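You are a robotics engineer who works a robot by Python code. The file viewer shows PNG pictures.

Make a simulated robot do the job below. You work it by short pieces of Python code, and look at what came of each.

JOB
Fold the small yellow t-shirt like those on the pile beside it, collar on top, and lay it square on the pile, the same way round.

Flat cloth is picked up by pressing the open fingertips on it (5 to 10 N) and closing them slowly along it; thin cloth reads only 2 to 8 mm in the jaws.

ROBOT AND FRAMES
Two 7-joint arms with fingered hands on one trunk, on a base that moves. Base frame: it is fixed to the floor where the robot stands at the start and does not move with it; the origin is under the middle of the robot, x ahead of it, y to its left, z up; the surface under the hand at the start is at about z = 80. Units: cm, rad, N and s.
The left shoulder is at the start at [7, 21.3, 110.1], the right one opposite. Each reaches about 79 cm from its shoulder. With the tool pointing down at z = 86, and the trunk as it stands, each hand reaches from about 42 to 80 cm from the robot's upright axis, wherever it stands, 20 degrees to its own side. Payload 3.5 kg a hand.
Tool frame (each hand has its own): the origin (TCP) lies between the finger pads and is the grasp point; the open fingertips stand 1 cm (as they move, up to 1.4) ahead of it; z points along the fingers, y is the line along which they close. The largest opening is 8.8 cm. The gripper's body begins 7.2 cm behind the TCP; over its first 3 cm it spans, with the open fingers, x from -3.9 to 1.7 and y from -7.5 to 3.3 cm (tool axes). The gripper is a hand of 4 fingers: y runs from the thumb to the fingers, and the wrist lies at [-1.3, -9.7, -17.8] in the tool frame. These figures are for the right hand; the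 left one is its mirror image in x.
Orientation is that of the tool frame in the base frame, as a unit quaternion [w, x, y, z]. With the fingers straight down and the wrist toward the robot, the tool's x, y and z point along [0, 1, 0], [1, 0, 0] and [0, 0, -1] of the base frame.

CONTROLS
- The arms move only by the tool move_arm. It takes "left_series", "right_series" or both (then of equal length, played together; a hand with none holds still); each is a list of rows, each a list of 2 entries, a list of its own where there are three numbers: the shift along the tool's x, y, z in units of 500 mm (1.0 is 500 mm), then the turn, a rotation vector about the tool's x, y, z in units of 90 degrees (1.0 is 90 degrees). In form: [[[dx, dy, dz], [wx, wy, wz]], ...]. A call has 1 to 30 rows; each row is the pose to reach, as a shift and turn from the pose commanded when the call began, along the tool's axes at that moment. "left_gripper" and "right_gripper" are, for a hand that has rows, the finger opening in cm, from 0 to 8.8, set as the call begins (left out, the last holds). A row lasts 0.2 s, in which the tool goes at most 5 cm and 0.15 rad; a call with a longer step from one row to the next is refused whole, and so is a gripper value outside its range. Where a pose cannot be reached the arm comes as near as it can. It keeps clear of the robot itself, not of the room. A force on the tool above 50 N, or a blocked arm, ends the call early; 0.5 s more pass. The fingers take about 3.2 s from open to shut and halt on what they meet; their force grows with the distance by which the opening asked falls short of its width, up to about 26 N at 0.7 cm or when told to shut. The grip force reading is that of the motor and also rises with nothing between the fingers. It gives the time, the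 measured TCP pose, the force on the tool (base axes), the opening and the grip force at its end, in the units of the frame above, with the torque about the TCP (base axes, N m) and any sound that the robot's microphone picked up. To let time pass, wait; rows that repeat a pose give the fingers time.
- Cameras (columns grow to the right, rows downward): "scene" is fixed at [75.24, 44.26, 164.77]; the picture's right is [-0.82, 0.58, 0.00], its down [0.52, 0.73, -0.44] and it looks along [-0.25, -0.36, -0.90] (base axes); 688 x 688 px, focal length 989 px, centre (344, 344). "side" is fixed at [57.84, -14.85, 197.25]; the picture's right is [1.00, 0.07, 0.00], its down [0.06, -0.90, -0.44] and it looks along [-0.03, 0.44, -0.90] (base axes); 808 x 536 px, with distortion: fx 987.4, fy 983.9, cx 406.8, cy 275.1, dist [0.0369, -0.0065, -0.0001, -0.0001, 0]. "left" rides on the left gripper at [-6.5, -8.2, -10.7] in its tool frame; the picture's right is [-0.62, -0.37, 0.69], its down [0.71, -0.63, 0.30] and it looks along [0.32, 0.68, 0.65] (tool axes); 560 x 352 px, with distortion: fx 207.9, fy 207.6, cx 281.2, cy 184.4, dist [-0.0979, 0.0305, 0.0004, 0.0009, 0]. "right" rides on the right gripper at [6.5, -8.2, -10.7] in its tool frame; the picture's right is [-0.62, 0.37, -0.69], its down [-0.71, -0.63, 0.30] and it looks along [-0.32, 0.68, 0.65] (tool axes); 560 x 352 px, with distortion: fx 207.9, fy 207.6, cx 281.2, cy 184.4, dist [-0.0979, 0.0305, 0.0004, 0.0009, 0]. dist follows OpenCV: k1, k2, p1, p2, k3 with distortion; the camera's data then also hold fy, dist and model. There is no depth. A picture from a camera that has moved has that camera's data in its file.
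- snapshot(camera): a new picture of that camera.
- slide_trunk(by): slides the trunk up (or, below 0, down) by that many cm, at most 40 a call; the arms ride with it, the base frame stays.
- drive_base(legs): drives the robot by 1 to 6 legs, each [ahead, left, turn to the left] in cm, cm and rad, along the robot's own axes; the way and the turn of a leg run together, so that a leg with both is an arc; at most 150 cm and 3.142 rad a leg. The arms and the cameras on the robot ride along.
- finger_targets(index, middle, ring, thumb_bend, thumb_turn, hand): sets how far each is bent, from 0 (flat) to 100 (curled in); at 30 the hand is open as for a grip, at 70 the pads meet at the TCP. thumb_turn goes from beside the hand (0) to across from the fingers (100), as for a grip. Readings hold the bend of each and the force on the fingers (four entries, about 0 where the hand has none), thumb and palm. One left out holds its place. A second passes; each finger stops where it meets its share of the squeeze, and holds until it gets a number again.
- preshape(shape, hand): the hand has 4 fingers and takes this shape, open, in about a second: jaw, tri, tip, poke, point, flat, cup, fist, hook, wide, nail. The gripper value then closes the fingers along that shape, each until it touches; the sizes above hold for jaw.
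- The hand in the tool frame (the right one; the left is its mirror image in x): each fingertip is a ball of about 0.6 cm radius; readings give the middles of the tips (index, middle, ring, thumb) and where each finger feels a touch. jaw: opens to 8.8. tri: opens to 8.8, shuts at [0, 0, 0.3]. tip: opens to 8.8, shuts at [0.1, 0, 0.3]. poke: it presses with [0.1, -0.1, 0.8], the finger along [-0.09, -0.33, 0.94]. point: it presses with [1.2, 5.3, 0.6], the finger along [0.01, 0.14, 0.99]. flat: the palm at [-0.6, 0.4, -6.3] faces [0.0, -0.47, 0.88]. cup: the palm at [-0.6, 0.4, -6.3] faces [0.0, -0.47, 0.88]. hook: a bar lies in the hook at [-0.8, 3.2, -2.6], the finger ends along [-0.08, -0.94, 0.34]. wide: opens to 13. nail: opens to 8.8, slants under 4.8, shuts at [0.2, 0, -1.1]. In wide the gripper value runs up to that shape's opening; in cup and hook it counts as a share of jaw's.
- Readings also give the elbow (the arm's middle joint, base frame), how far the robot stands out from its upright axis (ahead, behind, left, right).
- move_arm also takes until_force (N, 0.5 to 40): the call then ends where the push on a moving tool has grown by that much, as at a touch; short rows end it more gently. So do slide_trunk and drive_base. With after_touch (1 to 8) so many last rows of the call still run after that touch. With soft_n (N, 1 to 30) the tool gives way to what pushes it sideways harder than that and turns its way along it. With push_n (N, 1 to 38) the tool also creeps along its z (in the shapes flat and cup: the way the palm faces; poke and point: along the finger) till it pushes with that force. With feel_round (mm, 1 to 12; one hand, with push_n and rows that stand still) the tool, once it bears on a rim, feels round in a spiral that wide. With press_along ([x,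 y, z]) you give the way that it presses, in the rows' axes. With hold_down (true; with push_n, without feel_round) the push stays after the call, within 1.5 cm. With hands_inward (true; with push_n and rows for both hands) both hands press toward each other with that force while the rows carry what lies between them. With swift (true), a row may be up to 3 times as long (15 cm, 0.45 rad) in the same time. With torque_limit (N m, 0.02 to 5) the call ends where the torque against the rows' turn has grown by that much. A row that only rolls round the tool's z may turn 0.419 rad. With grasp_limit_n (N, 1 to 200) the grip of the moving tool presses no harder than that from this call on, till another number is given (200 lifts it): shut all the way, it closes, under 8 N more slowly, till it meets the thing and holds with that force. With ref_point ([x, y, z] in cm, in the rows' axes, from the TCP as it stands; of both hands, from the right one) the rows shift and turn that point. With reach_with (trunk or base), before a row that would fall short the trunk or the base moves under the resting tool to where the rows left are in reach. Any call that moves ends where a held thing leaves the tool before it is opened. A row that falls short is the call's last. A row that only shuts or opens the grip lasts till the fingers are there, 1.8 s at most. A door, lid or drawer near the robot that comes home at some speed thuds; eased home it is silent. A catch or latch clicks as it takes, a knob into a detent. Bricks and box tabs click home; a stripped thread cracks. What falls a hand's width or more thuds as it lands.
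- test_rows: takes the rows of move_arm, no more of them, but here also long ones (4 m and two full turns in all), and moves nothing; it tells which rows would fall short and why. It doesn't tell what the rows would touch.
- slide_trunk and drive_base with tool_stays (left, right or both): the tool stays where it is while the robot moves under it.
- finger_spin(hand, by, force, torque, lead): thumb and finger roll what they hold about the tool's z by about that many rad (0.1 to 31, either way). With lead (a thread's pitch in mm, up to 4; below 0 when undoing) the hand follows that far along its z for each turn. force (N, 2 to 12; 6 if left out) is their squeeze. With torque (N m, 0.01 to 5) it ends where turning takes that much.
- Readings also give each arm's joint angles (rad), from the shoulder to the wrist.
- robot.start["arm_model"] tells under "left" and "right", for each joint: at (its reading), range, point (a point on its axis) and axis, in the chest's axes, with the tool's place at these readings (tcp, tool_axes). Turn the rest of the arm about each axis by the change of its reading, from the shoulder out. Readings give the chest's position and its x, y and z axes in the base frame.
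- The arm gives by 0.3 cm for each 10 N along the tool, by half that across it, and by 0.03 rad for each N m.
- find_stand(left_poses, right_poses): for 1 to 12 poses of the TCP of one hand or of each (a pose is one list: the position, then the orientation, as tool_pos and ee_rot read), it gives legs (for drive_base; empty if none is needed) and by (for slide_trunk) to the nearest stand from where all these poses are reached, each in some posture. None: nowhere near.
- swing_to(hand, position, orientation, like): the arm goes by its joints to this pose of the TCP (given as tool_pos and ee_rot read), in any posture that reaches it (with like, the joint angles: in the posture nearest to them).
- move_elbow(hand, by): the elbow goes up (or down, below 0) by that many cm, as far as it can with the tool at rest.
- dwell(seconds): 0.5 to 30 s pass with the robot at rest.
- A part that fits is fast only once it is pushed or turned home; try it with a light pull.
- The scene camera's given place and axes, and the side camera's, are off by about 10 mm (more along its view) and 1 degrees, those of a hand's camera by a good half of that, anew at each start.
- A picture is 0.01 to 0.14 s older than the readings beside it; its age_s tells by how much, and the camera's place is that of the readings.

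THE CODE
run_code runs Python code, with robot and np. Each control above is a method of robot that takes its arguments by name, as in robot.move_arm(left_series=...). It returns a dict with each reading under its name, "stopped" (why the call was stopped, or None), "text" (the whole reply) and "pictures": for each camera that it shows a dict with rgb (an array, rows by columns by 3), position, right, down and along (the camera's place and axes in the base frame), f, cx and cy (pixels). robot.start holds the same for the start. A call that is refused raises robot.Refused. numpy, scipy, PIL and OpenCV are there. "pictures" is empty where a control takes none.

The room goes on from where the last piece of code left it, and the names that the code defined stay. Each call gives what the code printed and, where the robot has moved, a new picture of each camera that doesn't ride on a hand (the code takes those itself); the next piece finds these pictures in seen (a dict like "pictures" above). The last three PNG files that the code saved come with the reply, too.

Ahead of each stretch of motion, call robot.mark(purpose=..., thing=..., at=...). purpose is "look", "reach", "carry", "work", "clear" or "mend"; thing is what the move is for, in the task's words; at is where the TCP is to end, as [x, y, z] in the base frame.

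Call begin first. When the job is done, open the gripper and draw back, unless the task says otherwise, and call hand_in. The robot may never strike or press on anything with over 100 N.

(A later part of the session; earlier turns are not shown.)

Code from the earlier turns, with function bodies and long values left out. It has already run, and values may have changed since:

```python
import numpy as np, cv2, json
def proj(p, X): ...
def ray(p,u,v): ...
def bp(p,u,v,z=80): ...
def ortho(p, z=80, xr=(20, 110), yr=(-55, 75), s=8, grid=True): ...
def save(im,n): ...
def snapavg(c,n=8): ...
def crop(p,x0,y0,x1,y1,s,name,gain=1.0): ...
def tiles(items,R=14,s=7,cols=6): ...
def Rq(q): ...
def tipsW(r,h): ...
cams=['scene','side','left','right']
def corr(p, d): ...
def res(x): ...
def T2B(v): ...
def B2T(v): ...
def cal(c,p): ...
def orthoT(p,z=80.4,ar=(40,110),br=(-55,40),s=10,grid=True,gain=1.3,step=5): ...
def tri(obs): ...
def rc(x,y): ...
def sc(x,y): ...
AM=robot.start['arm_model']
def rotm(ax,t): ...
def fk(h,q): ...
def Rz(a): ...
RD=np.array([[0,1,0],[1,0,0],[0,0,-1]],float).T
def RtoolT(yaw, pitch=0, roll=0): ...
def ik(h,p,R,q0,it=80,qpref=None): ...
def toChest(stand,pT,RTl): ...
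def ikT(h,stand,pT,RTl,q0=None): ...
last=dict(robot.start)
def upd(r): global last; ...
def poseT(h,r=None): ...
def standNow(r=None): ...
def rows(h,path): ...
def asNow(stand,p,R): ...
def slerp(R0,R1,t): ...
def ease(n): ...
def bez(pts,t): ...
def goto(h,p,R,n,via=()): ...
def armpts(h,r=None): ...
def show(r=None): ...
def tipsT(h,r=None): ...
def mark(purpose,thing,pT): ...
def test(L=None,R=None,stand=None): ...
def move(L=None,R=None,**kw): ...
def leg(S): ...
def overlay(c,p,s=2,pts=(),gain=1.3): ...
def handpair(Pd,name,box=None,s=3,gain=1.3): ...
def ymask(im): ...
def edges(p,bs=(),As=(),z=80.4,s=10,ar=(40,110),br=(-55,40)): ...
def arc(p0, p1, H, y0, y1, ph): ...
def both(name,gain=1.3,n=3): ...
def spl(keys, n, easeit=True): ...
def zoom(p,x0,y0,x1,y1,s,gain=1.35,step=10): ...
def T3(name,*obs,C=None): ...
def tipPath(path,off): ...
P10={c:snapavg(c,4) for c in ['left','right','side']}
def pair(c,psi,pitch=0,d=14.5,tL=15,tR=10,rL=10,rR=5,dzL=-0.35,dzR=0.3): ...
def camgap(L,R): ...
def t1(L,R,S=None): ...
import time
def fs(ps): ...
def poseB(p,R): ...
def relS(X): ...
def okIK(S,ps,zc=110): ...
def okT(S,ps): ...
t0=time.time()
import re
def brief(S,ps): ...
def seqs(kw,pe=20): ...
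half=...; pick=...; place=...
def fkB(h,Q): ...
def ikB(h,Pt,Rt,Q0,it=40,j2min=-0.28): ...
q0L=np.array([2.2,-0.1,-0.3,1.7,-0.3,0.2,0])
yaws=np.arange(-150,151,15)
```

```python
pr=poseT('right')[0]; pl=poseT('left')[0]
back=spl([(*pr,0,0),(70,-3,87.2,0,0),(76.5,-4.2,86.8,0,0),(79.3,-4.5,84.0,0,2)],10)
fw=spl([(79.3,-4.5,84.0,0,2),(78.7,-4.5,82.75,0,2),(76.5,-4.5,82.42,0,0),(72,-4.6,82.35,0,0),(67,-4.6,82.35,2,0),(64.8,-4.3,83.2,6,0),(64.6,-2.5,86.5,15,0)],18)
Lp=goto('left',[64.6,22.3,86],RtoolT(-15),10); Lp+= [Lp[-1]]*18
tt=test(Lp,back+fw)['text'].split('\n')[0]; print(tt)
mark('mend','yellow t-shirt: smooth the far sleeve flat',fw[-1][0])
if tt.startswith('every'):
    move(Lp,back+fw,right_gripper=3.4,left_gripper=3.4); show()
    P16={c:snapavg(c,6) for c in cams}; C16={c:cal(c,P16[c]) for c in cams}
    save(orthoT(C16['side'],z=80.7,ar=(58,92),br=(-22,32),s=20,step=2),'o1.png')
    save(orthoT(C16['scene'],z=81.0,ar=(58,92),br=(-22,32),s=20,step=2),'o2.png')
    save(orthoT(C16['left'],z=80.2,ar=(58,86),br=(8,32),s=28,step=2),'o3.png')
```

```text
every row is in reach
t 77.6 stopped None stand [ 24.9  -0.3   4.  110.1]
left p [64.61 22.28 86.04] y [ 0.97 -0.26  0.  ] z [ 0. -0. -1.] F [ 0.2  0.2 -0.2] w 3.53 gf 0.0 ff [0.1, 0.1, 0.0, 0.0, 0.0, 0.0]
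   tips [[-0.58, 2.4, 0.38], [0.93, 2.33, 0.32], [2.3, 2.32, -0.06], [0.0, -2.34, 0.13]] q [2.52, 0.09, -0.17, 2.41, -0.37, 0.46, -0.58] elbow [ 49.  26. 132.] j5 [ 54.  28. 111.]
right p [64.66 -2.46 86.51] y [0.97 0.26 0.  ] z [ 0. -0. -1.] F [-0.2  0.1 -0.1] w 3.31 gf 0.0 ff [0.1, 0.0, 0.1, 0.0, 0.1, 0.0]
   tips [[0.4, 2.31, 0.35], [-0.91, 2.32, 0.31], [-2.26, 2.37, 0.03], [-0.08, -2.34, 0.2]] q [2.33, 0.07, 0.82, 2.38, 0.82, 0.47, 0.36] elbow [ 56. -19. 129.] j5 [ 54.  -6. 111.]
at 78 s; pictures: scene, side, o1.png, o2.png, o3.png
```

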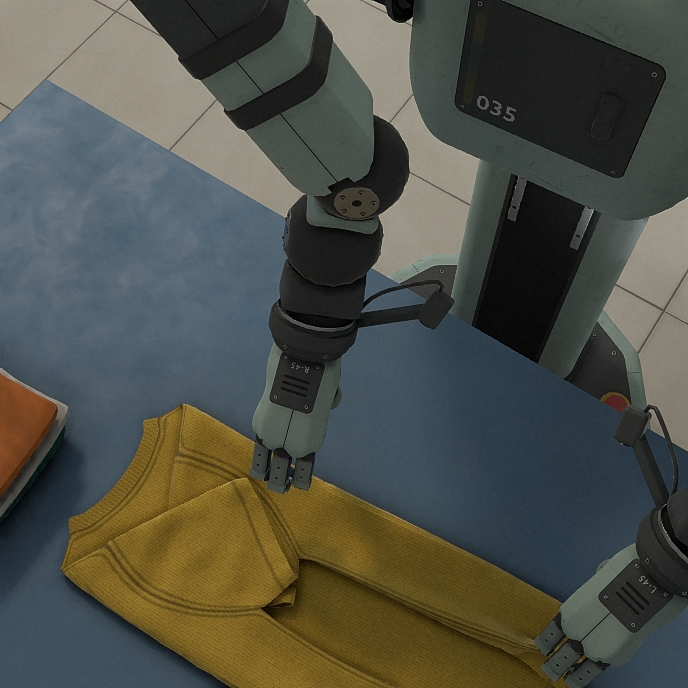

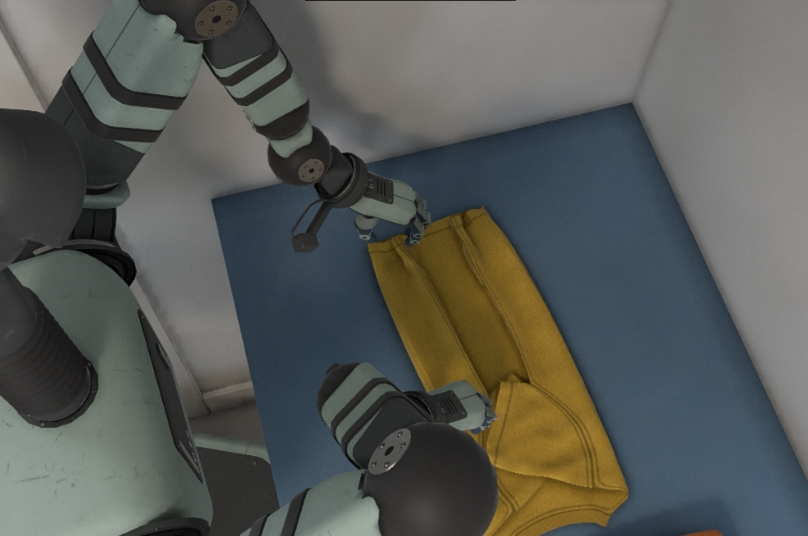

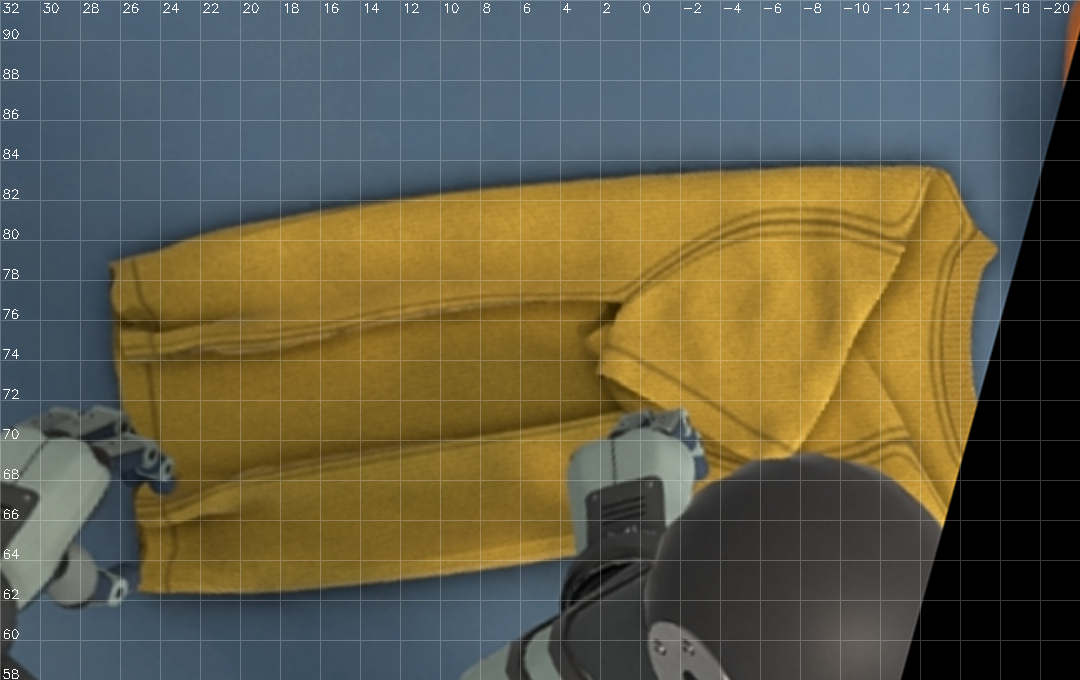

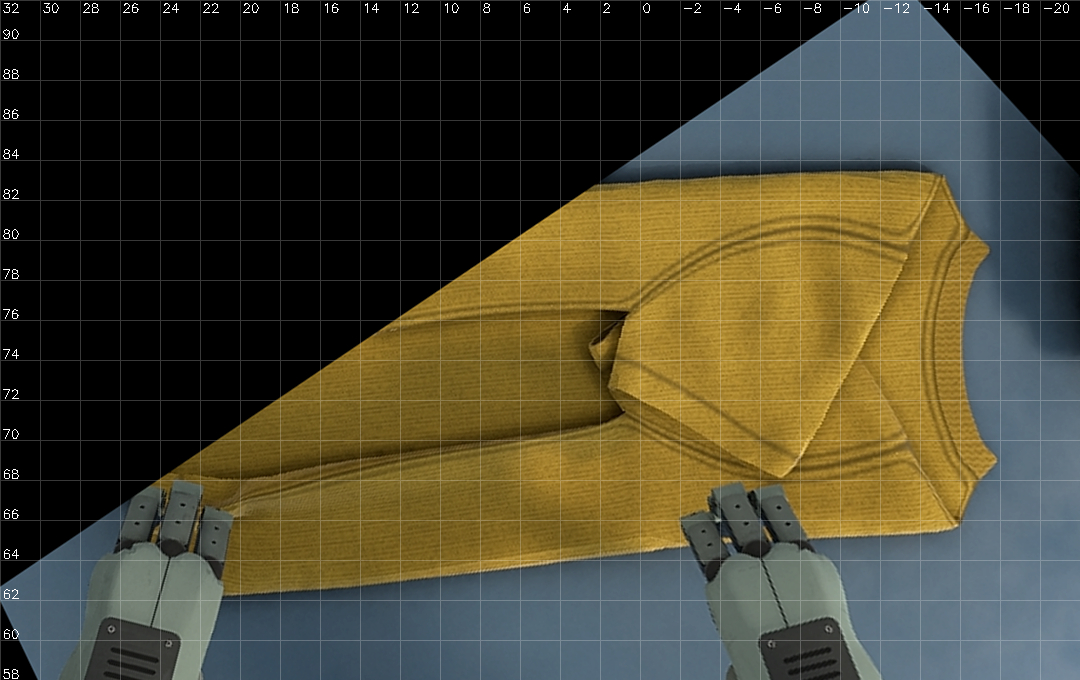

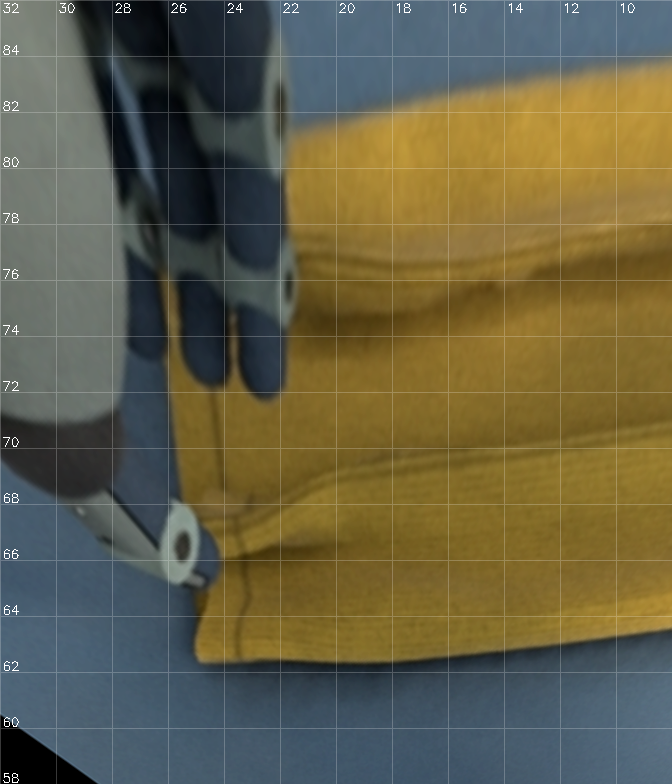

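```python
U=np.array([-0.092,0.9958,0]); N_=np.array([0.9958,0.092,0]); O=np.array([74.5,-15.4,0])
def SL(s,l,zz): return O+s*U+l*N_+[0,0,zz]
def toSL(p): d=np.array(p,float)-O; return d@U,d@N_
print(toSL([64.7,22.1,0]),toSL([76.7,23.5,0]))
def Rh(yaw,roll,pit,psi=95.3):
    return Rz(np.radians(psi))@rotm([0,1,0],-np.radians(pit))@Rz(np.radians(yaw-psi))@RD@rotm([0,1,0],np.radians(roll))
def halfpaths(y0,y1,r1,yR0,yR1,pitL=0,pitR=20,n=7):
    L=[];R=[]
    for f in np.linspace(0,np.pi,n):
        t=f/np.pi; u=0.5-0.5*np.cos(f); t2=min(1,t*1.3)
        L.append((SL(36.8+(5.3-36.8)*u,-6.3,80.7+3*t+14.5*np.sin(f)),Rh(y0+(y1-y0)*t2,-5+(r1+5)*t2,pitL*t)))
        R.append((SL(37.2+(4.7-37.2)*u,5.9,81.3+3*t+14.5*np.sin(f)),Rh(yR0+(yR1-yR0)*t,3,pitR*t)))
    return list(zip(L,R))
for args in [(60,15,-25,85,90),(50,10,-25,80,85),(45,5,-20,80,85),(45,-5,-15,80,85),(45,-15,-10,80,85),(30,-15,-10,80,85)]:
    ps=halfpaths(*args); ps=[((ps[0][0][0]+[0,0,5],ps[0][0][1]),(ps[0][1][0]+[0,0,5],ps[0][1][1]))]+ps
    print(args,brief(None,ps))
```

```text
(np.float64(38.2441), np.float64(-6.308839999999997)) (np.float64(38.53422), np.float64(5.769560000000003))
(60, 15, -25, 85, 90) OK
(50, 10, -25, 80, 85) OK
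(45, 5, -20, 80, 85) OK
(45, -5, -15, 80, 85) OK
(45, -15, -10, 80, 85) OK
(30, -15, -10, 80, 85) OK
at 78 s; pictures: scene, side
```

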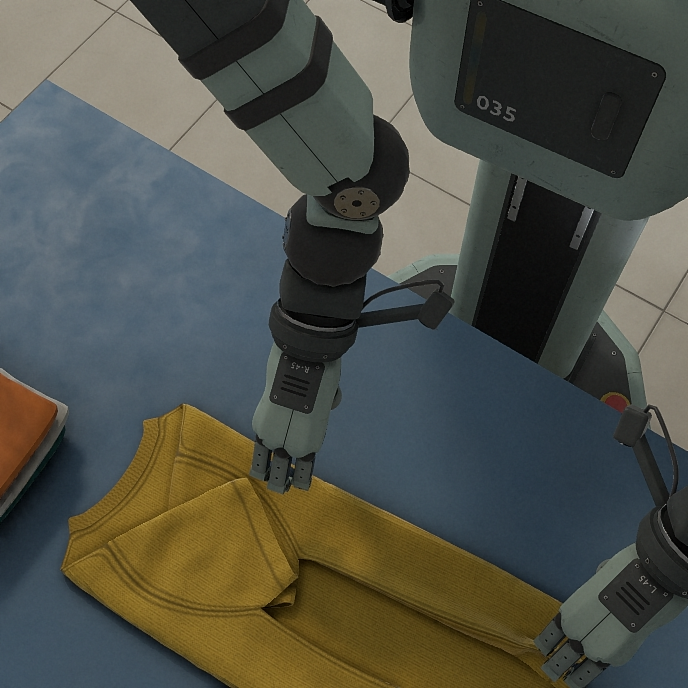

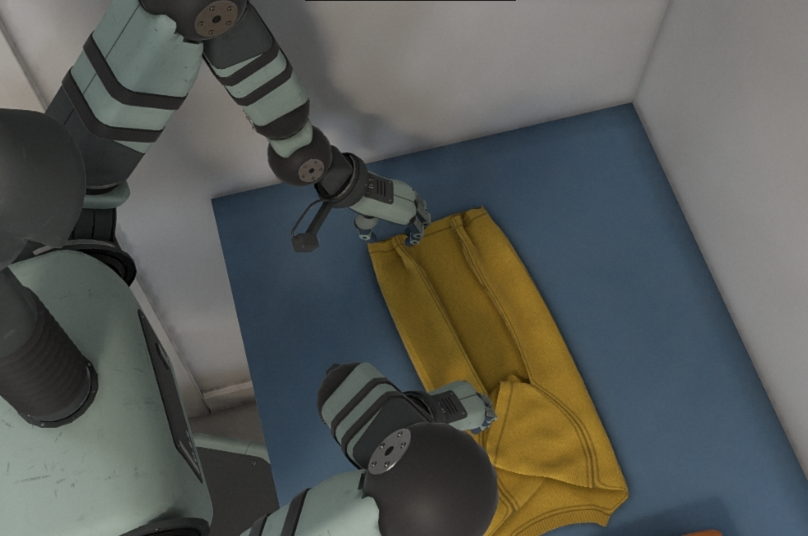

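```python
for args in [(55,35,-30,85,90),(55,25,-25,85,90)]:
    ps=halfpaths(*args); ps=[((ps[0][0][0]+[0,0,5],ps[0][0][1]),(ps[0][1][0]+[0,0,5],ps[0][1][1]))]+ps
    print(args,brief(None,ps))
Lg=(np.array([64.7,21.9,82.4]),Rh(55,-5,0)); Rg=(np.array([76.7,23.3,83.0]),Rh(85,3,0))
Lp=goto('left',*Lg,16,via=[(64.3,22.3,87)]); Rp=goto('right',*Rg,16,via=[(76,5,89),(77,21,89)])
tt=t1(Lp,Rp); print(tt)
mark('reach','hem corners of the yellow t-shirt',Rg[0])
if tt.startswith('every'):
    move(Lp,Rp,left_gripper=4.0,right_gripper=4.0); show()
    print(tipsT('left').round(1)); print(tipsT('right').round(1))
    P17={c:snapavg(c,4) for c in ['left','right']}; C17={c:cal(c,P17[c]) for c in P17}
    save(np.hstack([orthoT(C17['left'],z=80.2,ar=(58,76),br=(14,32),s=30,step=2),orthoT(C17['right'],z=80.9,ar=(68,86),br=(14,32),s=30,step=2)]),'o1.png')
    handpair(P17,'h.png')
```

```text
(55, 35, -30, 85, 90) left rows 7, 8: the arm would meet the robot's body 0.9
(55, 25, -25, 85, 90) OK
every row is in reach
t 78.8 stopped stopped in row 1 (left hand): the arm was blocked (forearm on something outside); the commanded pose is now the measured one stand [ 24.9  -0.3   4.  110.1]
left p [64.58 22.23 86.01] y [ 0.97 -0.26  0.  ] z [ 0.  0. -1.] F [ 0.1  0.1 -0.2] w 3.53 gf 0.0 ff [0.0, 0.0, 0.0, 0.0, 0.1, 0.1]
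   tips [[-0.58, 2.4, 0.38], [0.93, 2.33, 0.32], [2.3, 2.32, -0.06], [0.0, -2.34, 0.13]] q [2.54, 0.34, 0.01, 2.42, -0.08, 0.45, -0.62] elbow [ 47.  33. 132.] j5 [ 54.  28. 111.]
right p [64.65 -2.47 86.46] y [0.97 0.26 0.  ] z [ 0.  0. -1.] F [-0.1  0.1 -0.1] w 3.31 gf 0.0 ff [0.1, 0.0, 0.0, 0.0, 0.1, 0.0]
   tips [[0.4, 2.31, 0.35], [-0.91, 2.32, 0.31], [-2.26, 2.37, 0.03], [-0.08, -2.34, 0.2]] q [2.33, 0.07, 0.82, 2.38, 0.82, 0.47, 0.36] elbow [ 56. -19. 129.] j5 [ 54.  -6. 111.]
[[66.7 21.1 85.6]
 [67.1 22.5 85.7]
 [67.4 23.9 86.1]
 [62.3 22.8 85.9]]
[[66.8 -1.5 86.1]
 [67.1 -2.8 86.1]
 [67.5 -4.  86.4]
 [62.4 -3.2 86.3]]
at 79 s; pictures: scene, side, o1.png, h.png
```

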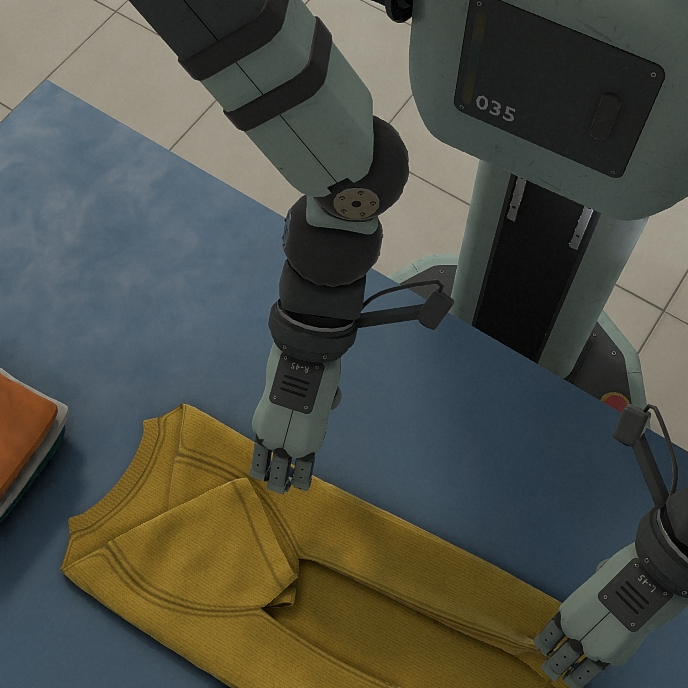

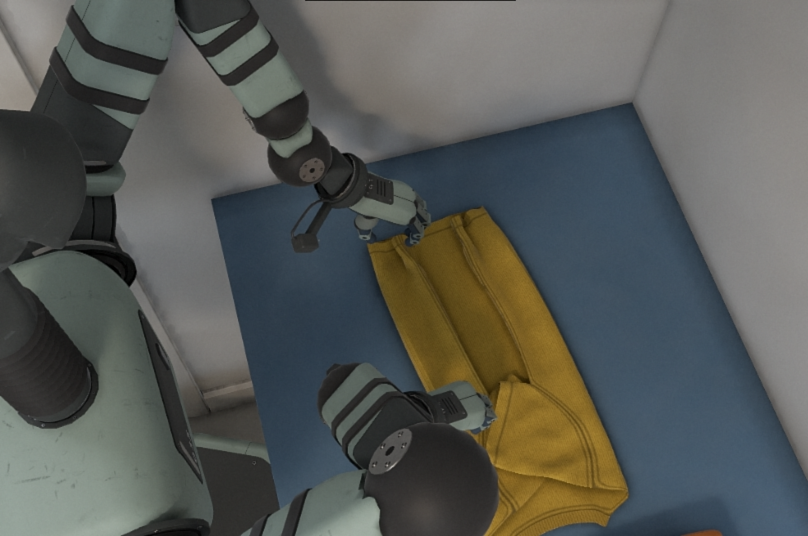

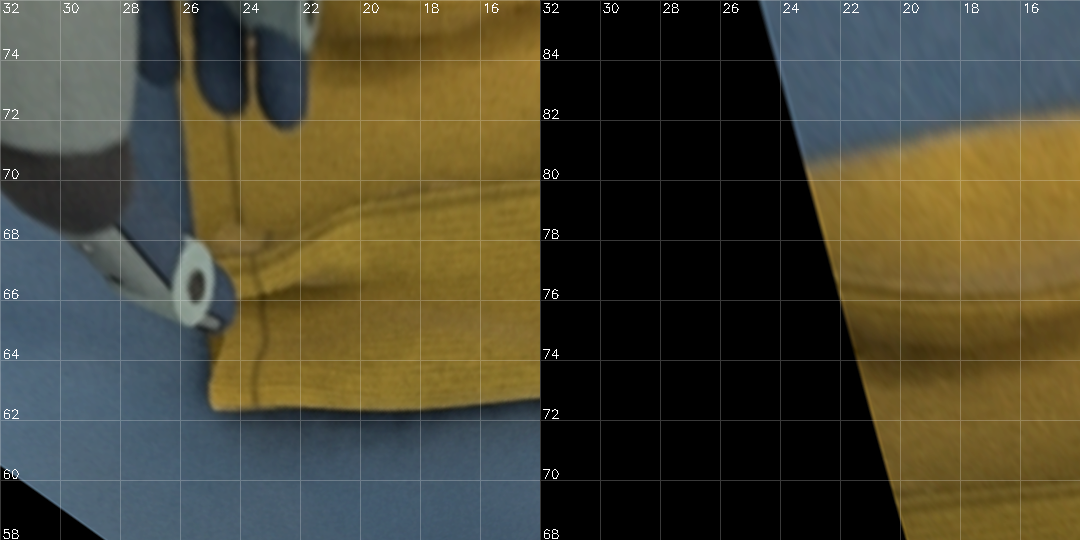

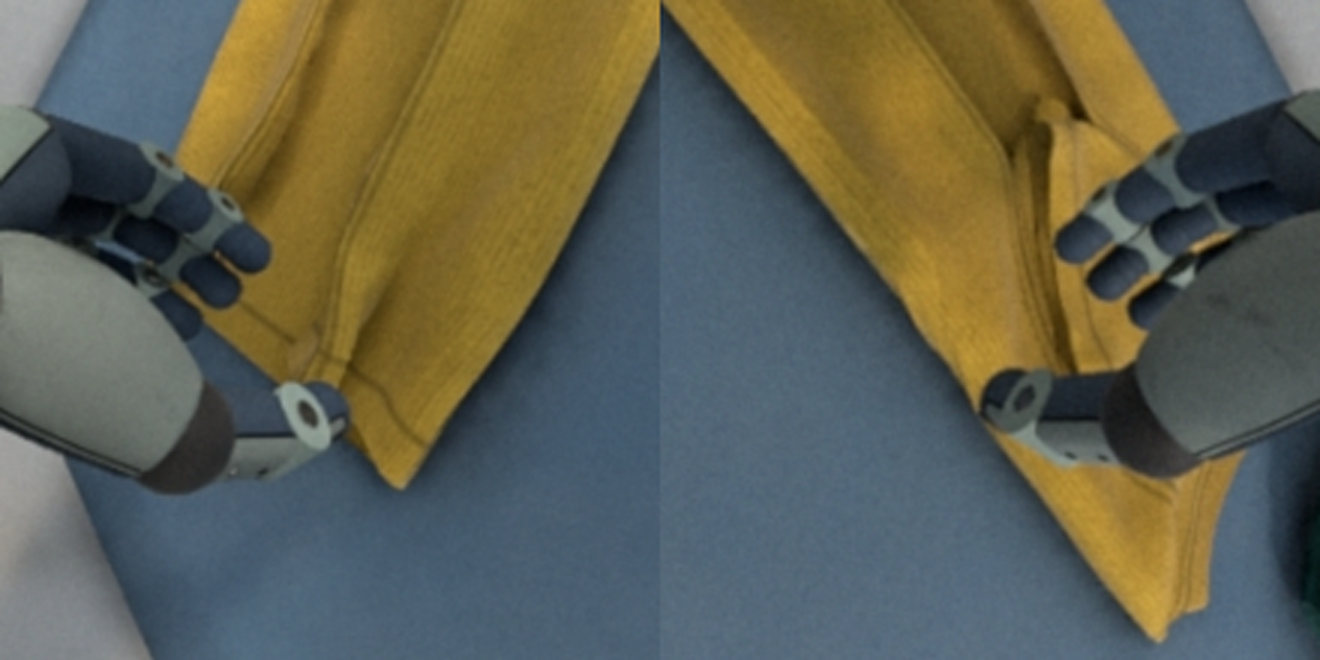

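```python
print(last['text'])
r=test(Lp,Rp); print({k:v for k,v in r.items() if k not in('pictures','text')}); print(r['text'])
sd0=snapavg('side',4); sd=cal('side',sd0)
for uv in [(137,3),(145,31),(225,15),(182,8)]:
    d=B2T(ray(sd,*uv)); o=B2T(sd['position']); print(uv,(o+d*(37.4-o[1])/d[1]).round(1))
print(armpts('left').round(1))
save(np.vstack([zoom(P10['side'],100,0,300,70,5,step=20),zoom(sd0,100,0,300,70,5,step=20)]),'z1.png')
```

```text
t: 78.8
left_tool_pos: [52.74, 43.39, 86.01]
left_ee_rot: [0.0, 0.672, 0.74, 0.002]
left_contact_force: [0.1, 0.1, -0.2]
left_moment: [-0.01, -0.01, 0.0]
left_gripper_width: 3.53
left_gripper_force: 0.0
left_shape: jaw
left_bend: [54.0, 54.0, 54.0, 55.0, 100.0]
left_finger forces: [0.0, 0.0, 0.0, 0.0, 0.1, 0.1]
left_fingertips: [[-0.58, 2.4, 0.38], [0.93, 2.33, 0.32], [2.3, 2.32, -0.06], [0.0, -2.34, 0.13]]
left_joint angles: [2.543, 0.335, 0.012, 2.417, -0.075, 0.454, -0.618]
left_elbow: [32.9, 47.21, 131.5]
right_tool_pos: [61.44, 20.27, 86.46]
right_ee_rot: [0.0, 0.459, 0.888, 0.0]
right_contact_force: [-0.1, 0.1, -0.1]
right_moment: [-0.01, -0.02, -0.01]
right_gripper_width: 3.31
right_gripper_force: 0.0
right_shape: jaw
right_bend: [55.0, 55.0, 54.0, 55.0, 100.0]
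right_finger forces: [0.1, 0.0, 0.0, 0.0, 0.1, 0.0]
right_fingertips: [[0.4, 2.31, 0.35], [-0.91, 2.32, 0.31], [-2.26, 2.37, 0.03], [-0.08, -2.34, 0.2]]
right_joint angles: [2.328, 0.066, 0.819, 2.381, 0.824, 0.473, 0.365]
right_elbow: [59.12, 1.91, 129.01]
left joints allow a turn about the tool's z of: [2.967, -0.873]
right joints allow a turn about the tool's z of: [1.047, -3.316]
the left forearm leant on something, up to 25 N
trunk travel left (down, up): [-66.4, 17.6]
robot x, y, heading: [23.43, 8.43, 0.427]
stands out: [48.0, 26.0, 37.0, 29.0]
chest position: [23.47, 8.65, 110.13]
chest axes: [[0.907, 0.4211, -0.0028], [-0.4211, 0.907, 0.0002], [0.0027, 0.001, 1.0]]
stops so far: 1
stopped in row 1 (left hand): the arm was blocked (forearm on something outside); the commanded pose is now the measured one
{'stopped': None, 'every row is in reach': '', 'left fingertips at the last pose, as now bent (base frame)': [[54.1, 45.4, 82.1], [52.8, 45.6, 82.0], [51.4, 46.0, 82.2], [52.4, 40.9, 82.2]], 'right fingertips at the last pose, as now bent (base frame)': [[62.5, 50.7, 82.7], [63.9, 51.1, 82.7], [65.2, 51.6, 82.9], [64.3, 46.4, 82.8]]}
every row is in reach
left fingertips at the last pose, as now bent (base frame): [[54.1, 45.4, 82.1], [52.8, 45.6, 82.0], [51.4, 46.0, 82.2], [52.4, 40.9, 82.2]]
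right fingertips at the last pose, as now bent (base frame): [[62.5, 50.7, 82.7], [63.9, 51.1, 82.7], [65.2, 51.6, 82.9], [64.3, 46.4, 82.8]]
(137, 3) [ 43.1  37.4 119. ]
(145, 31) [ 43.   37.4 114.9]
(225, 15) [ 51.2  37.4 114.9]
(182, 8) [ 47.2  37.4 117.1]
[[ 30.6  14.8 110.2]
 [ 30.   21.5 110.2]
 [ 34.5  24.8 117.1]
 [ 47.3  32.5 131.6]
 [ 53.9  28.  110.7]
 [ 55.2  25.8 103.9]
 [ 58.4  25.   99.6]]
at 79 s; pictures: scene, side, z1.png
```

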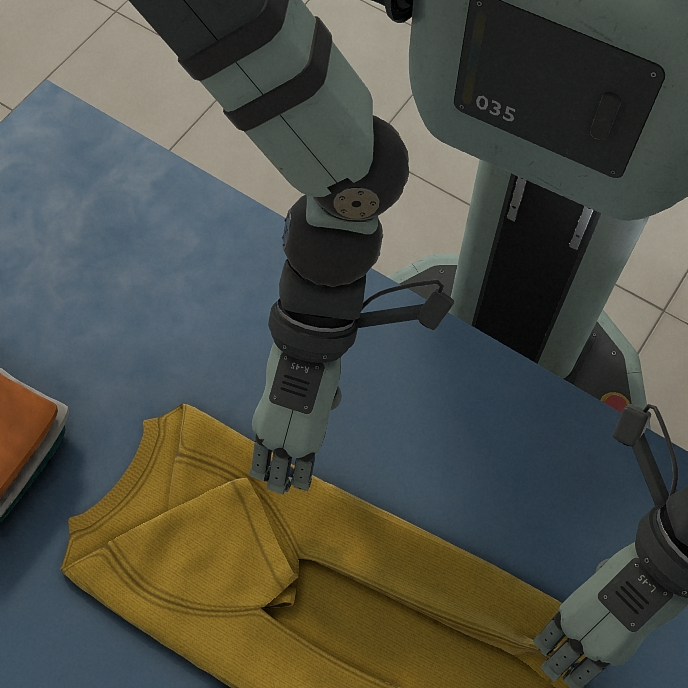

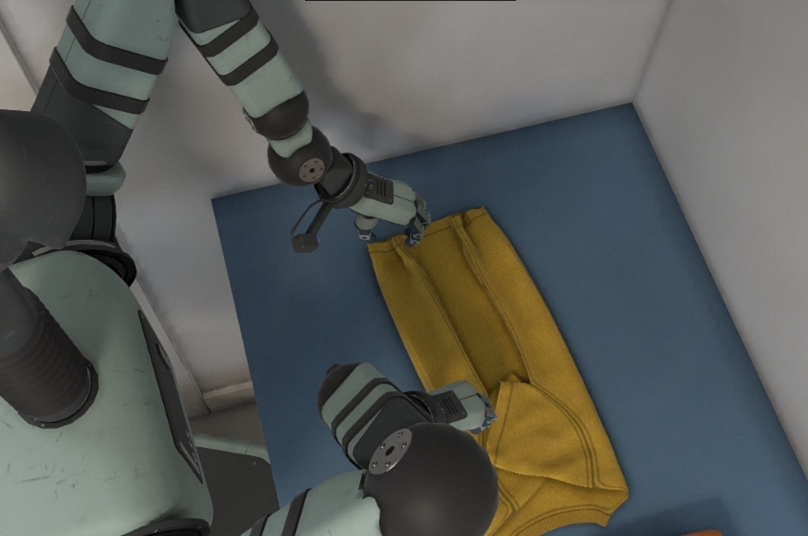

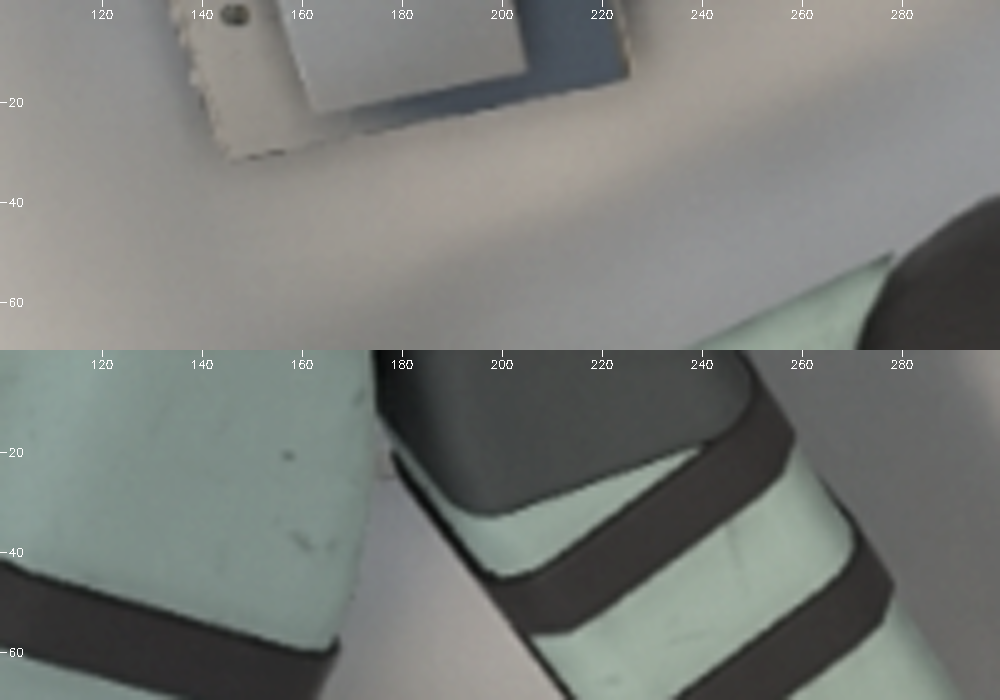

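```python
def hov(ps,dz=5): return [((ps[0][0][0]+[0,0,dz],ps[0][0][1]),(ps[0][1][0]+[0,0,dz],ps[0][1][1]))]+ps
def maxElbowB(S,p,R):
    sh=np.array([S[0],S[1],110])+Rz(np.radians(S[2]))@[7.2,21.3,0]; w=p+R@[1.3,-9.7,-17.8]; D=np.linalg.norm(w-sh); l1,l2=29.7,28.8
    x=(D*D+l1*l1-l2*l2)/(2*D); r=np.sqrt(max(l1*l1-x*x,0)); u=(w-sh)/D
    return (sh+u*x)[1]+r*np.sqrt(1-u[1]**2)
kw=dict(tL=25,tR=5,rL=10,rR=4)
pk=[pair((72.7,3.5,88),95,0,**kw),pair((72.7,3.5,81.5),95,-15,**kw),pair((74,-6,106),85,0,**kw)]
for S in [(28,-12,20),(30,-15,20),(33,-18,20),(28,-15,30),(30,-18,30),(33,-21,30),(27,-18,40),(30,-22,40),(33,-25,40),(35,-22,25)]:
    ps=hov(halfpaths(55,25,-25,88,95,pitR=15)); 
    print(S,'elb %.0f'%max(maxElbowB(S,*x[0]) for x in ps),'HALF',brief(S,ps),'  PICK',brief(S,pk))
```

```text
(28, -12, 20) elb 38 HALF OK   PICK left rows 3: the arm would meet the robot's body 3.2
(30, -15, 20) elb 36 HALF OK   PICK OK
(33, -18, 20) elb 34 HALF left rows 5, 6, 7: joint 4 at its end (1 is at the shoulder) 8.3 | right rows 1, 2: joint 2 at its end (1 is at the shoulder) 0.6   PICK OK
(28, -15, 30) elb 34 HALF OK   PICK left rows 3: the arm would meet the robot's body 7.6
(30, -18, 30) elb 33 HALF OK   PICK OK
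(33, -21, 30) elb 31 HALF OK   PICK OK
(27, -18, 40) elb 30 HALF OK   PICK left rows 1, 3: the arm would meet the robot's body 1.0
(30, -22, 40) elb 27 HALF OK   PICK OK
(33, -25, 40) elb 25 HALF OK   PICK OK
(35, -22, 25) elb 30 HALF left rows 5, 6, 7, 8: joint 4 at its end (1 is at the shoulder) 3.1 | right rows 1, 2: joint 2 at its end (1 is at the shoulder) 1.0   PICK OK
at 79 s; pictures: scene, side
```

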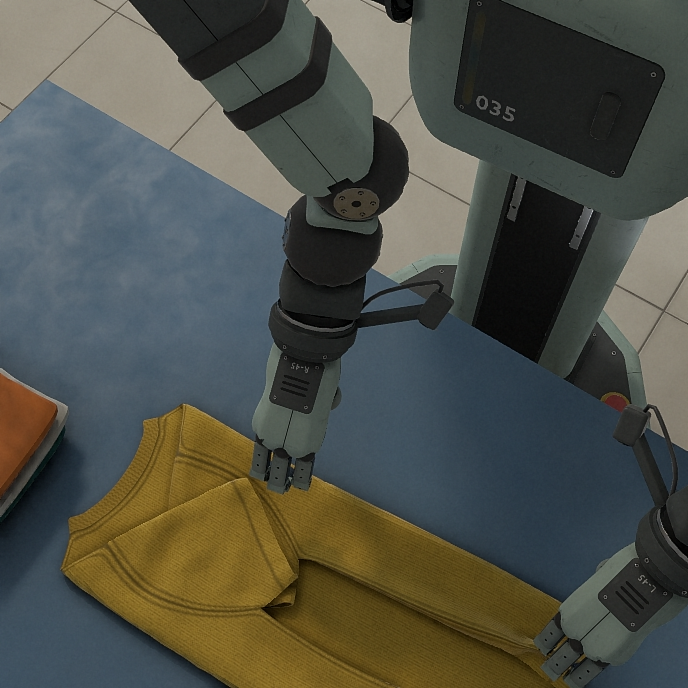

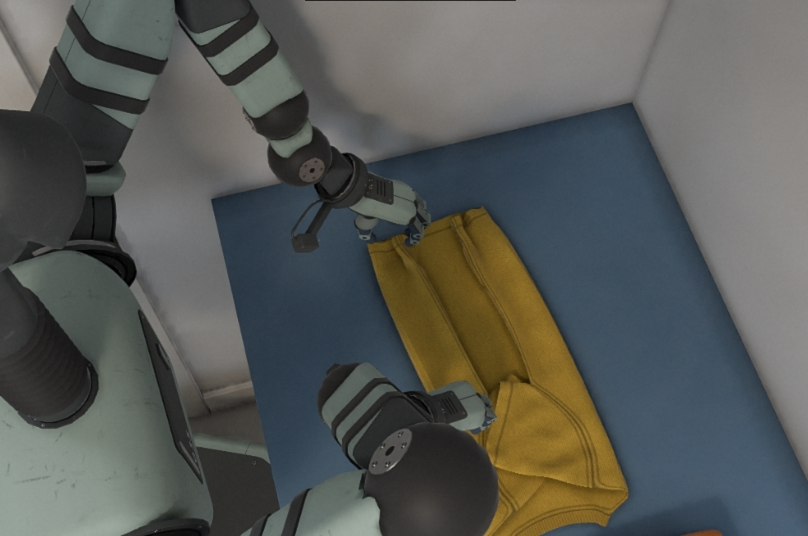

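```python
S3=(31,-21,35)
mark('mend','hem corners of the yellow t-shirt (stand clear of the wall)',[66,-2,86.5])
upd(robot.drive_base(legs=[leg(S3)])); show()
Lg=(np.array([64.7,21.9,82.4]),Rh(55,-5,0)); Rg=(np.array([76.7,23.3,83.0]),Rh(88,3,0))
pl=poseT('left')[0]
Lp=goto('left',*Lg,14,via=[(62,21,88)]); Rp=goto('right',*Rg,14,via=[(76,7,89),(77,21,89)])
tt=t1(Lp,Rp); print(tt, 'elbow max',max(maxElbowB(standNow(),*x) for x in Lp))
mark('reach','hem corners of the yellow t-shirt',Rg[0])
if tt.startswith('every') and last['stopped'] is None:
    move(Lp,Rp,left_gripper=4.0,right_gripper=4.0); show()
    print(tipsT('left').round(1)); print(tipsT('right').round(1))
    P17={c:snapavg(c,4) for c in ['left','right','side']}; C17={c:cal(c,P17[c]) for c in P17}
    save(np.hstack([orthoT(C17['left'],z=80.2,ar=(58,76),br=(14,32),s=30,step=2),orthoT(C17['right'],z=80.9,ar=(68,86),br=(14,32),s=30,step=2)]),'o1.png')
    handpair(P17,'h.png')
    save(np.vstack([zoom(P10['side'],100,0,300,50,5,step=20),zoom(P17['side'],100,0,300,50,5,step=20)]),'z1.png')
```

```text
t 81.1 stopped None stand [ 31.  -20.2  35.9 110.1]
left p [53.46 19.2  86.02] y [0.96 0.28 0.  ] z [ 0.  0. -1.] F [-0.2  0.2 -0.1] w 3.53 gf 0.1 ff [0.0, 0.0, 0.0, 0.0, 0.1, 0.0]
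   tips [[-0.58, 2.4, 0.38], [0.93, 2.33, 0.32], [2.3, 2.32, -0.06], [0.0, -2.34, 0.13]] q [2.54, 0.34, 0.01, 2.42, -0.08, 0.45, -0.62] elbow [ 33.  19. 132.] j5 [ 41.  19. 111.]
right p [66.3  -1.89 86.48] y [0.69 0.72 0.  ] z [ 0. -0. -1.] F [-0.1  0.1  0.2] w 3.31 gf 0.0 ff [0.0, 0.0, 0.0, 0.0, 0.0, 0.1]
   tips [[0.4, 2.31, 0.35], [-0.91, 2.32, 0.31], [-2.26, 2.37, 0.03], [-0.08, -2.34, 0.2]] q [2.33, 0.07, 0.82, 2.38, 0.82, 0.47, 0.36] elbow [ 68. -20. 129.] j5 [ 58. -10. 111.]
every row is in reach elbow max 30.944948224504635
t 84.9 stopped None stand [ 31.  -20.3  35.9 110.1]
left p [64.77 21.89 82.41] y [ 0.58  0.82 -0.  ] z [ 0.07 -0.05 -1.  ] F [-0.3  0.1 -0.1] w 3.95 gf 0.1 ff [0.0, 0.0, 0.0, 0.0, 0.0, 0.0]
   tips [[-0.49, 2.44, 0.29], [0.97, 2.52, 0.31], [2.28, 2.57, 0.1], [0.07, -2.61, 0.18]] q [2.27, -0.08, 0.27, 1.98, 0.42, 0.31, 0.55] elbow [ 46.  12. 127.] j5 [ 56.  13. 107.]
right p [76.74 23.35 83.07] y [ 0.04  1.   -0.  ] z [-0.05 -0.   -1.  ] F [-0.1  0.3  0. ] w 3.91 gf 0.0 ff [0.1, 0.0, 0.0, 0.1, 0.1, 0.0]
   tips [[0.49, 2.55, 0.27], [-0.85, 2.62, 0.24], [-2.27, 2.58, -0.04], [0.01, -2.7, 0.22]] q [1.76, -0.17, 0.65, 0.82, 0.17, -0.47, -0.86] elbow [ 69. -12. 113.] j5 [ 76.   8. 105.]
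[[66.6 23.6 82.2]
 [65.5 24.5 82. ]
 [64.4 25.3 82.1]
 [63.2 19.8 82.2]]
[[76.3 25.9 82.8]
 [77.7 25.9 82.8]
 [79.1 25.8 83. ]
 [76.6 20.6 82.9]]
at 85 s; pictures: scene, side, o1.png, h.png, z1.png
```

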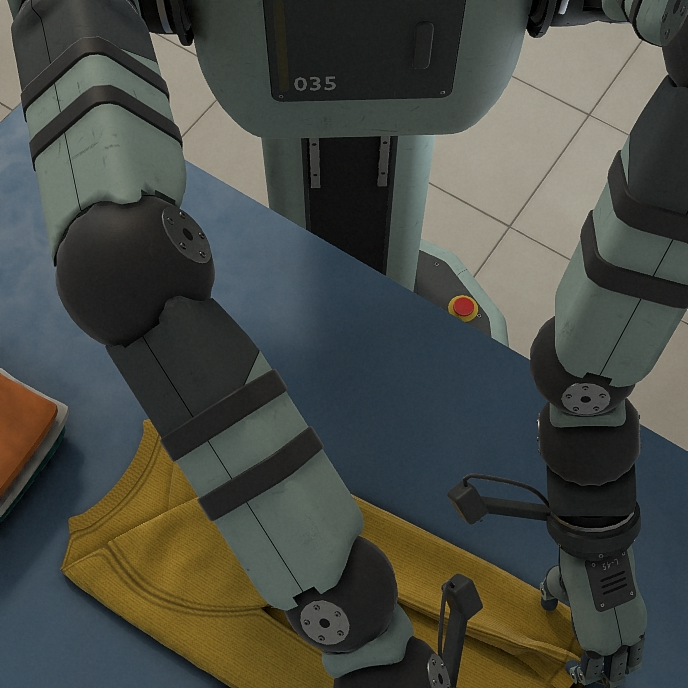

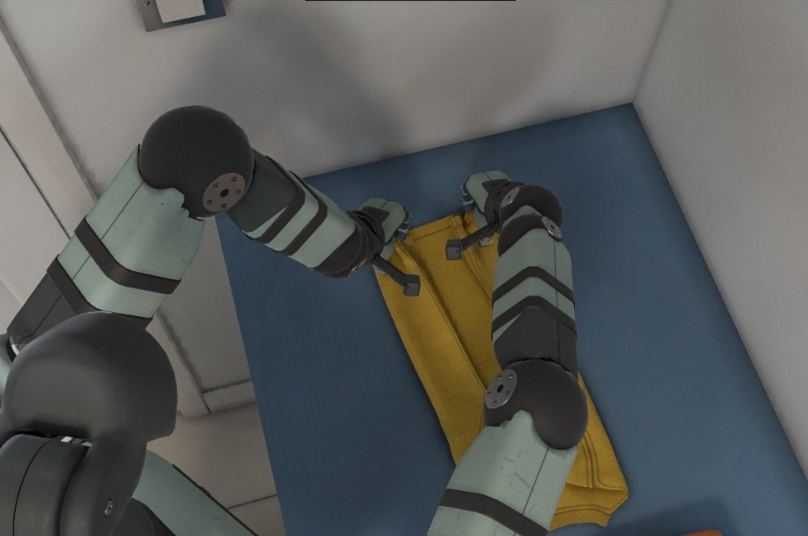

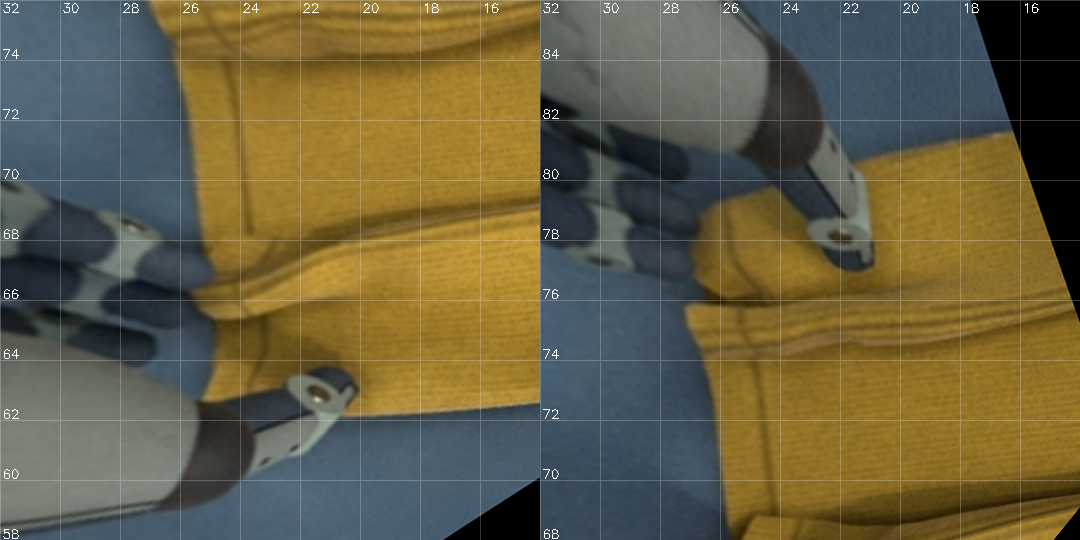

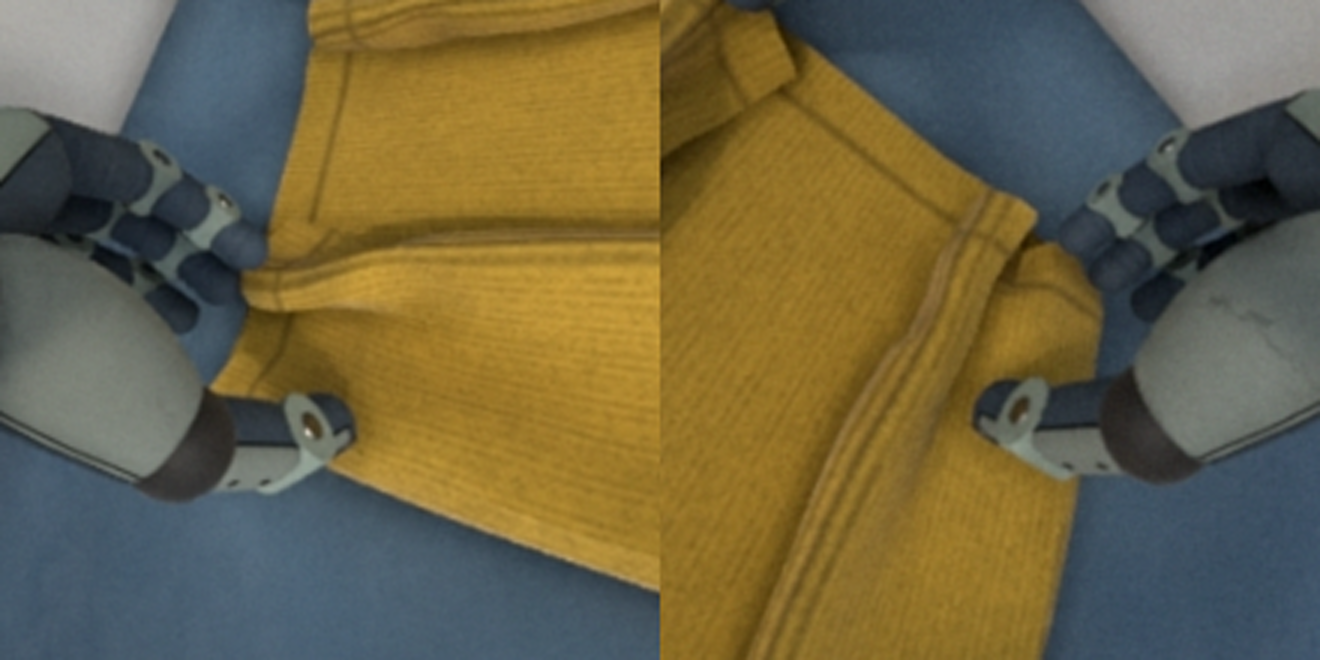

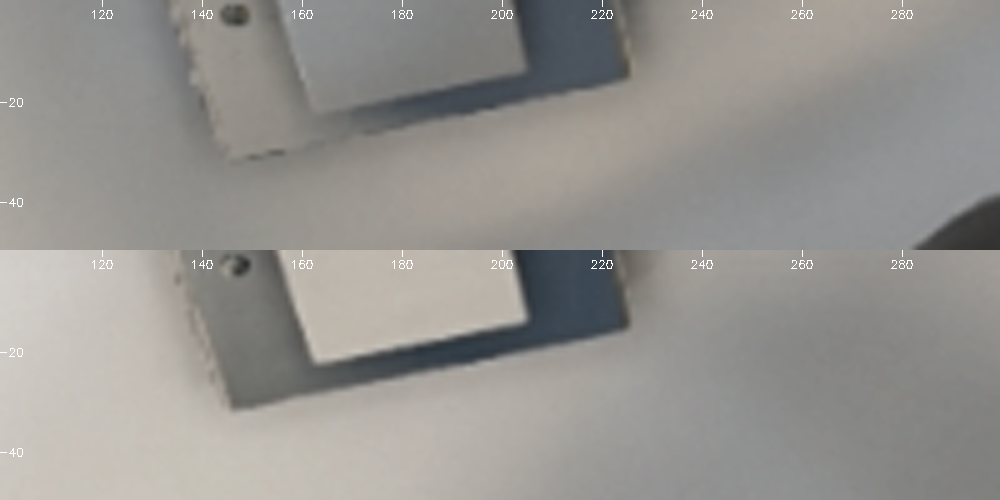

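```python
Z=[[[0,0,0],[0,0,0]]]
upd(robot.move_arm(left_series=Z*8,right_series=Z*8,push_n=7)); show()
if last['stopped'] is None and min(last['left_contact_force'][2],last['right_contact_force'][2])>4:
    mark('work','yellow t-shirt: pinch both hem corners',poseT('right')[0]-[0,1.7,0])
    ser=[[[0,-1.7*min(1,(i+1)/7)/50,0],[0,0,0]] for i in range(10)]
    upd(robot.move_arm(left_series=ser,right_series=ser,left_gripper=0,right_gripper=0,push_n=7)); show()
P18={c:snapavg(c,3) for c in cams}; C18={c:cal(c,P18[c]) for c in cams}
handpair(P18,'h.png')
save(orthoT(C18['scene'],z=80.8,ar=(58,92),br=(-22,32),s=20,step=2),'o2.png')
```

```text
t 86.9 stopped None stand [ 31.  -20.3  35.9 110.1]
left p [64.89 21.82 80.77] y [0.58 0.82 0.01] z [ 0.08 -0.05 -1.  ] F [-0.7  0.2  5.5] w 4.03 gf 0.0 ff [0.0, 0.0, 0.0, 0.0, 0.0, 0.0]
   tips [[-0.49, 2.44, 0.29], [0.97, 2.52, 0.31], [2.28, 2.57, 0.1], [0.07, -2.61, 0.18]] q [2.22, -0.09, 0.27, 1.96, 0.42, 0.34, 0.56] elbow [ 47.  13. 126.] j5 [ 56.  13. 105.]
right p [76.66 23.3  81.4 ] y [0.04 1.   0.  ] z [-0.05  0.01 -1.  ] F [0.  0.6 5.8] w 3.95 gf 0.1 ff [0.0, 0.0, 0.0, 0.1, 0.0, 0.0]
   tips [[0.49, 2.55, 0.27], [-0.85, 2.62, 0.24], [-2.27, 2.58, -0.04], [-0.01, -2.61, 0.24]] q [1.71, -0.18, 0.64, 0.79, 0.15, -0.45, -0.87] elbow [ 68. -11. 112.] j5 [ 76.   8. 103.]
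t 89.4 stopped None stand [ 31.  -20.3  35.9 110.1]
left p [64.06 20.37 80.8 ] y [0.58 0.82 0.  ] z [ 0.08 -0.05 -1.  ] F [1.7 0.3 6.7] w 0.0 gf 26.2 ff [0.0, 0.0, 0.1, 0.0, 0.1, 0.0]
   tips [[-0.65, 0.27, 0.4], [1.17, 0.4, 0.12], [2.3, -0.06, 0.06], [0.11, -0.66, 0.38]] q [2.23, -0.11, 0.29, 2.01, 0.45, 0.37, 0.61] elbow [ 47.  12. 126.] j5 [ 55.  11. 105.]
right p [76.5  21.68 81.45] y [0.04 1.   0.  ] z [-0.05  0.   -1.  ] F [-1.1  0.6  7.1] w 0.08 gf 26.2 ff [0.0, 0.0, 0.1, 0.0, 0.0, 0.1]
   tips [[0.55, 0.4, 0.39], [-0.93, 0.27, 0.37], [-2.33, -0.08, 0.02], [-0.03, -1.2, 0.27]] q [1.77, -0.12, 0.65, 0.94, 0.14, -0.39, -0.87] elbow [ 70. -13. 113.] j5 [ 76.   6. 104.]
at 90 s; pictures: scene, side, h.png, o2.png
```

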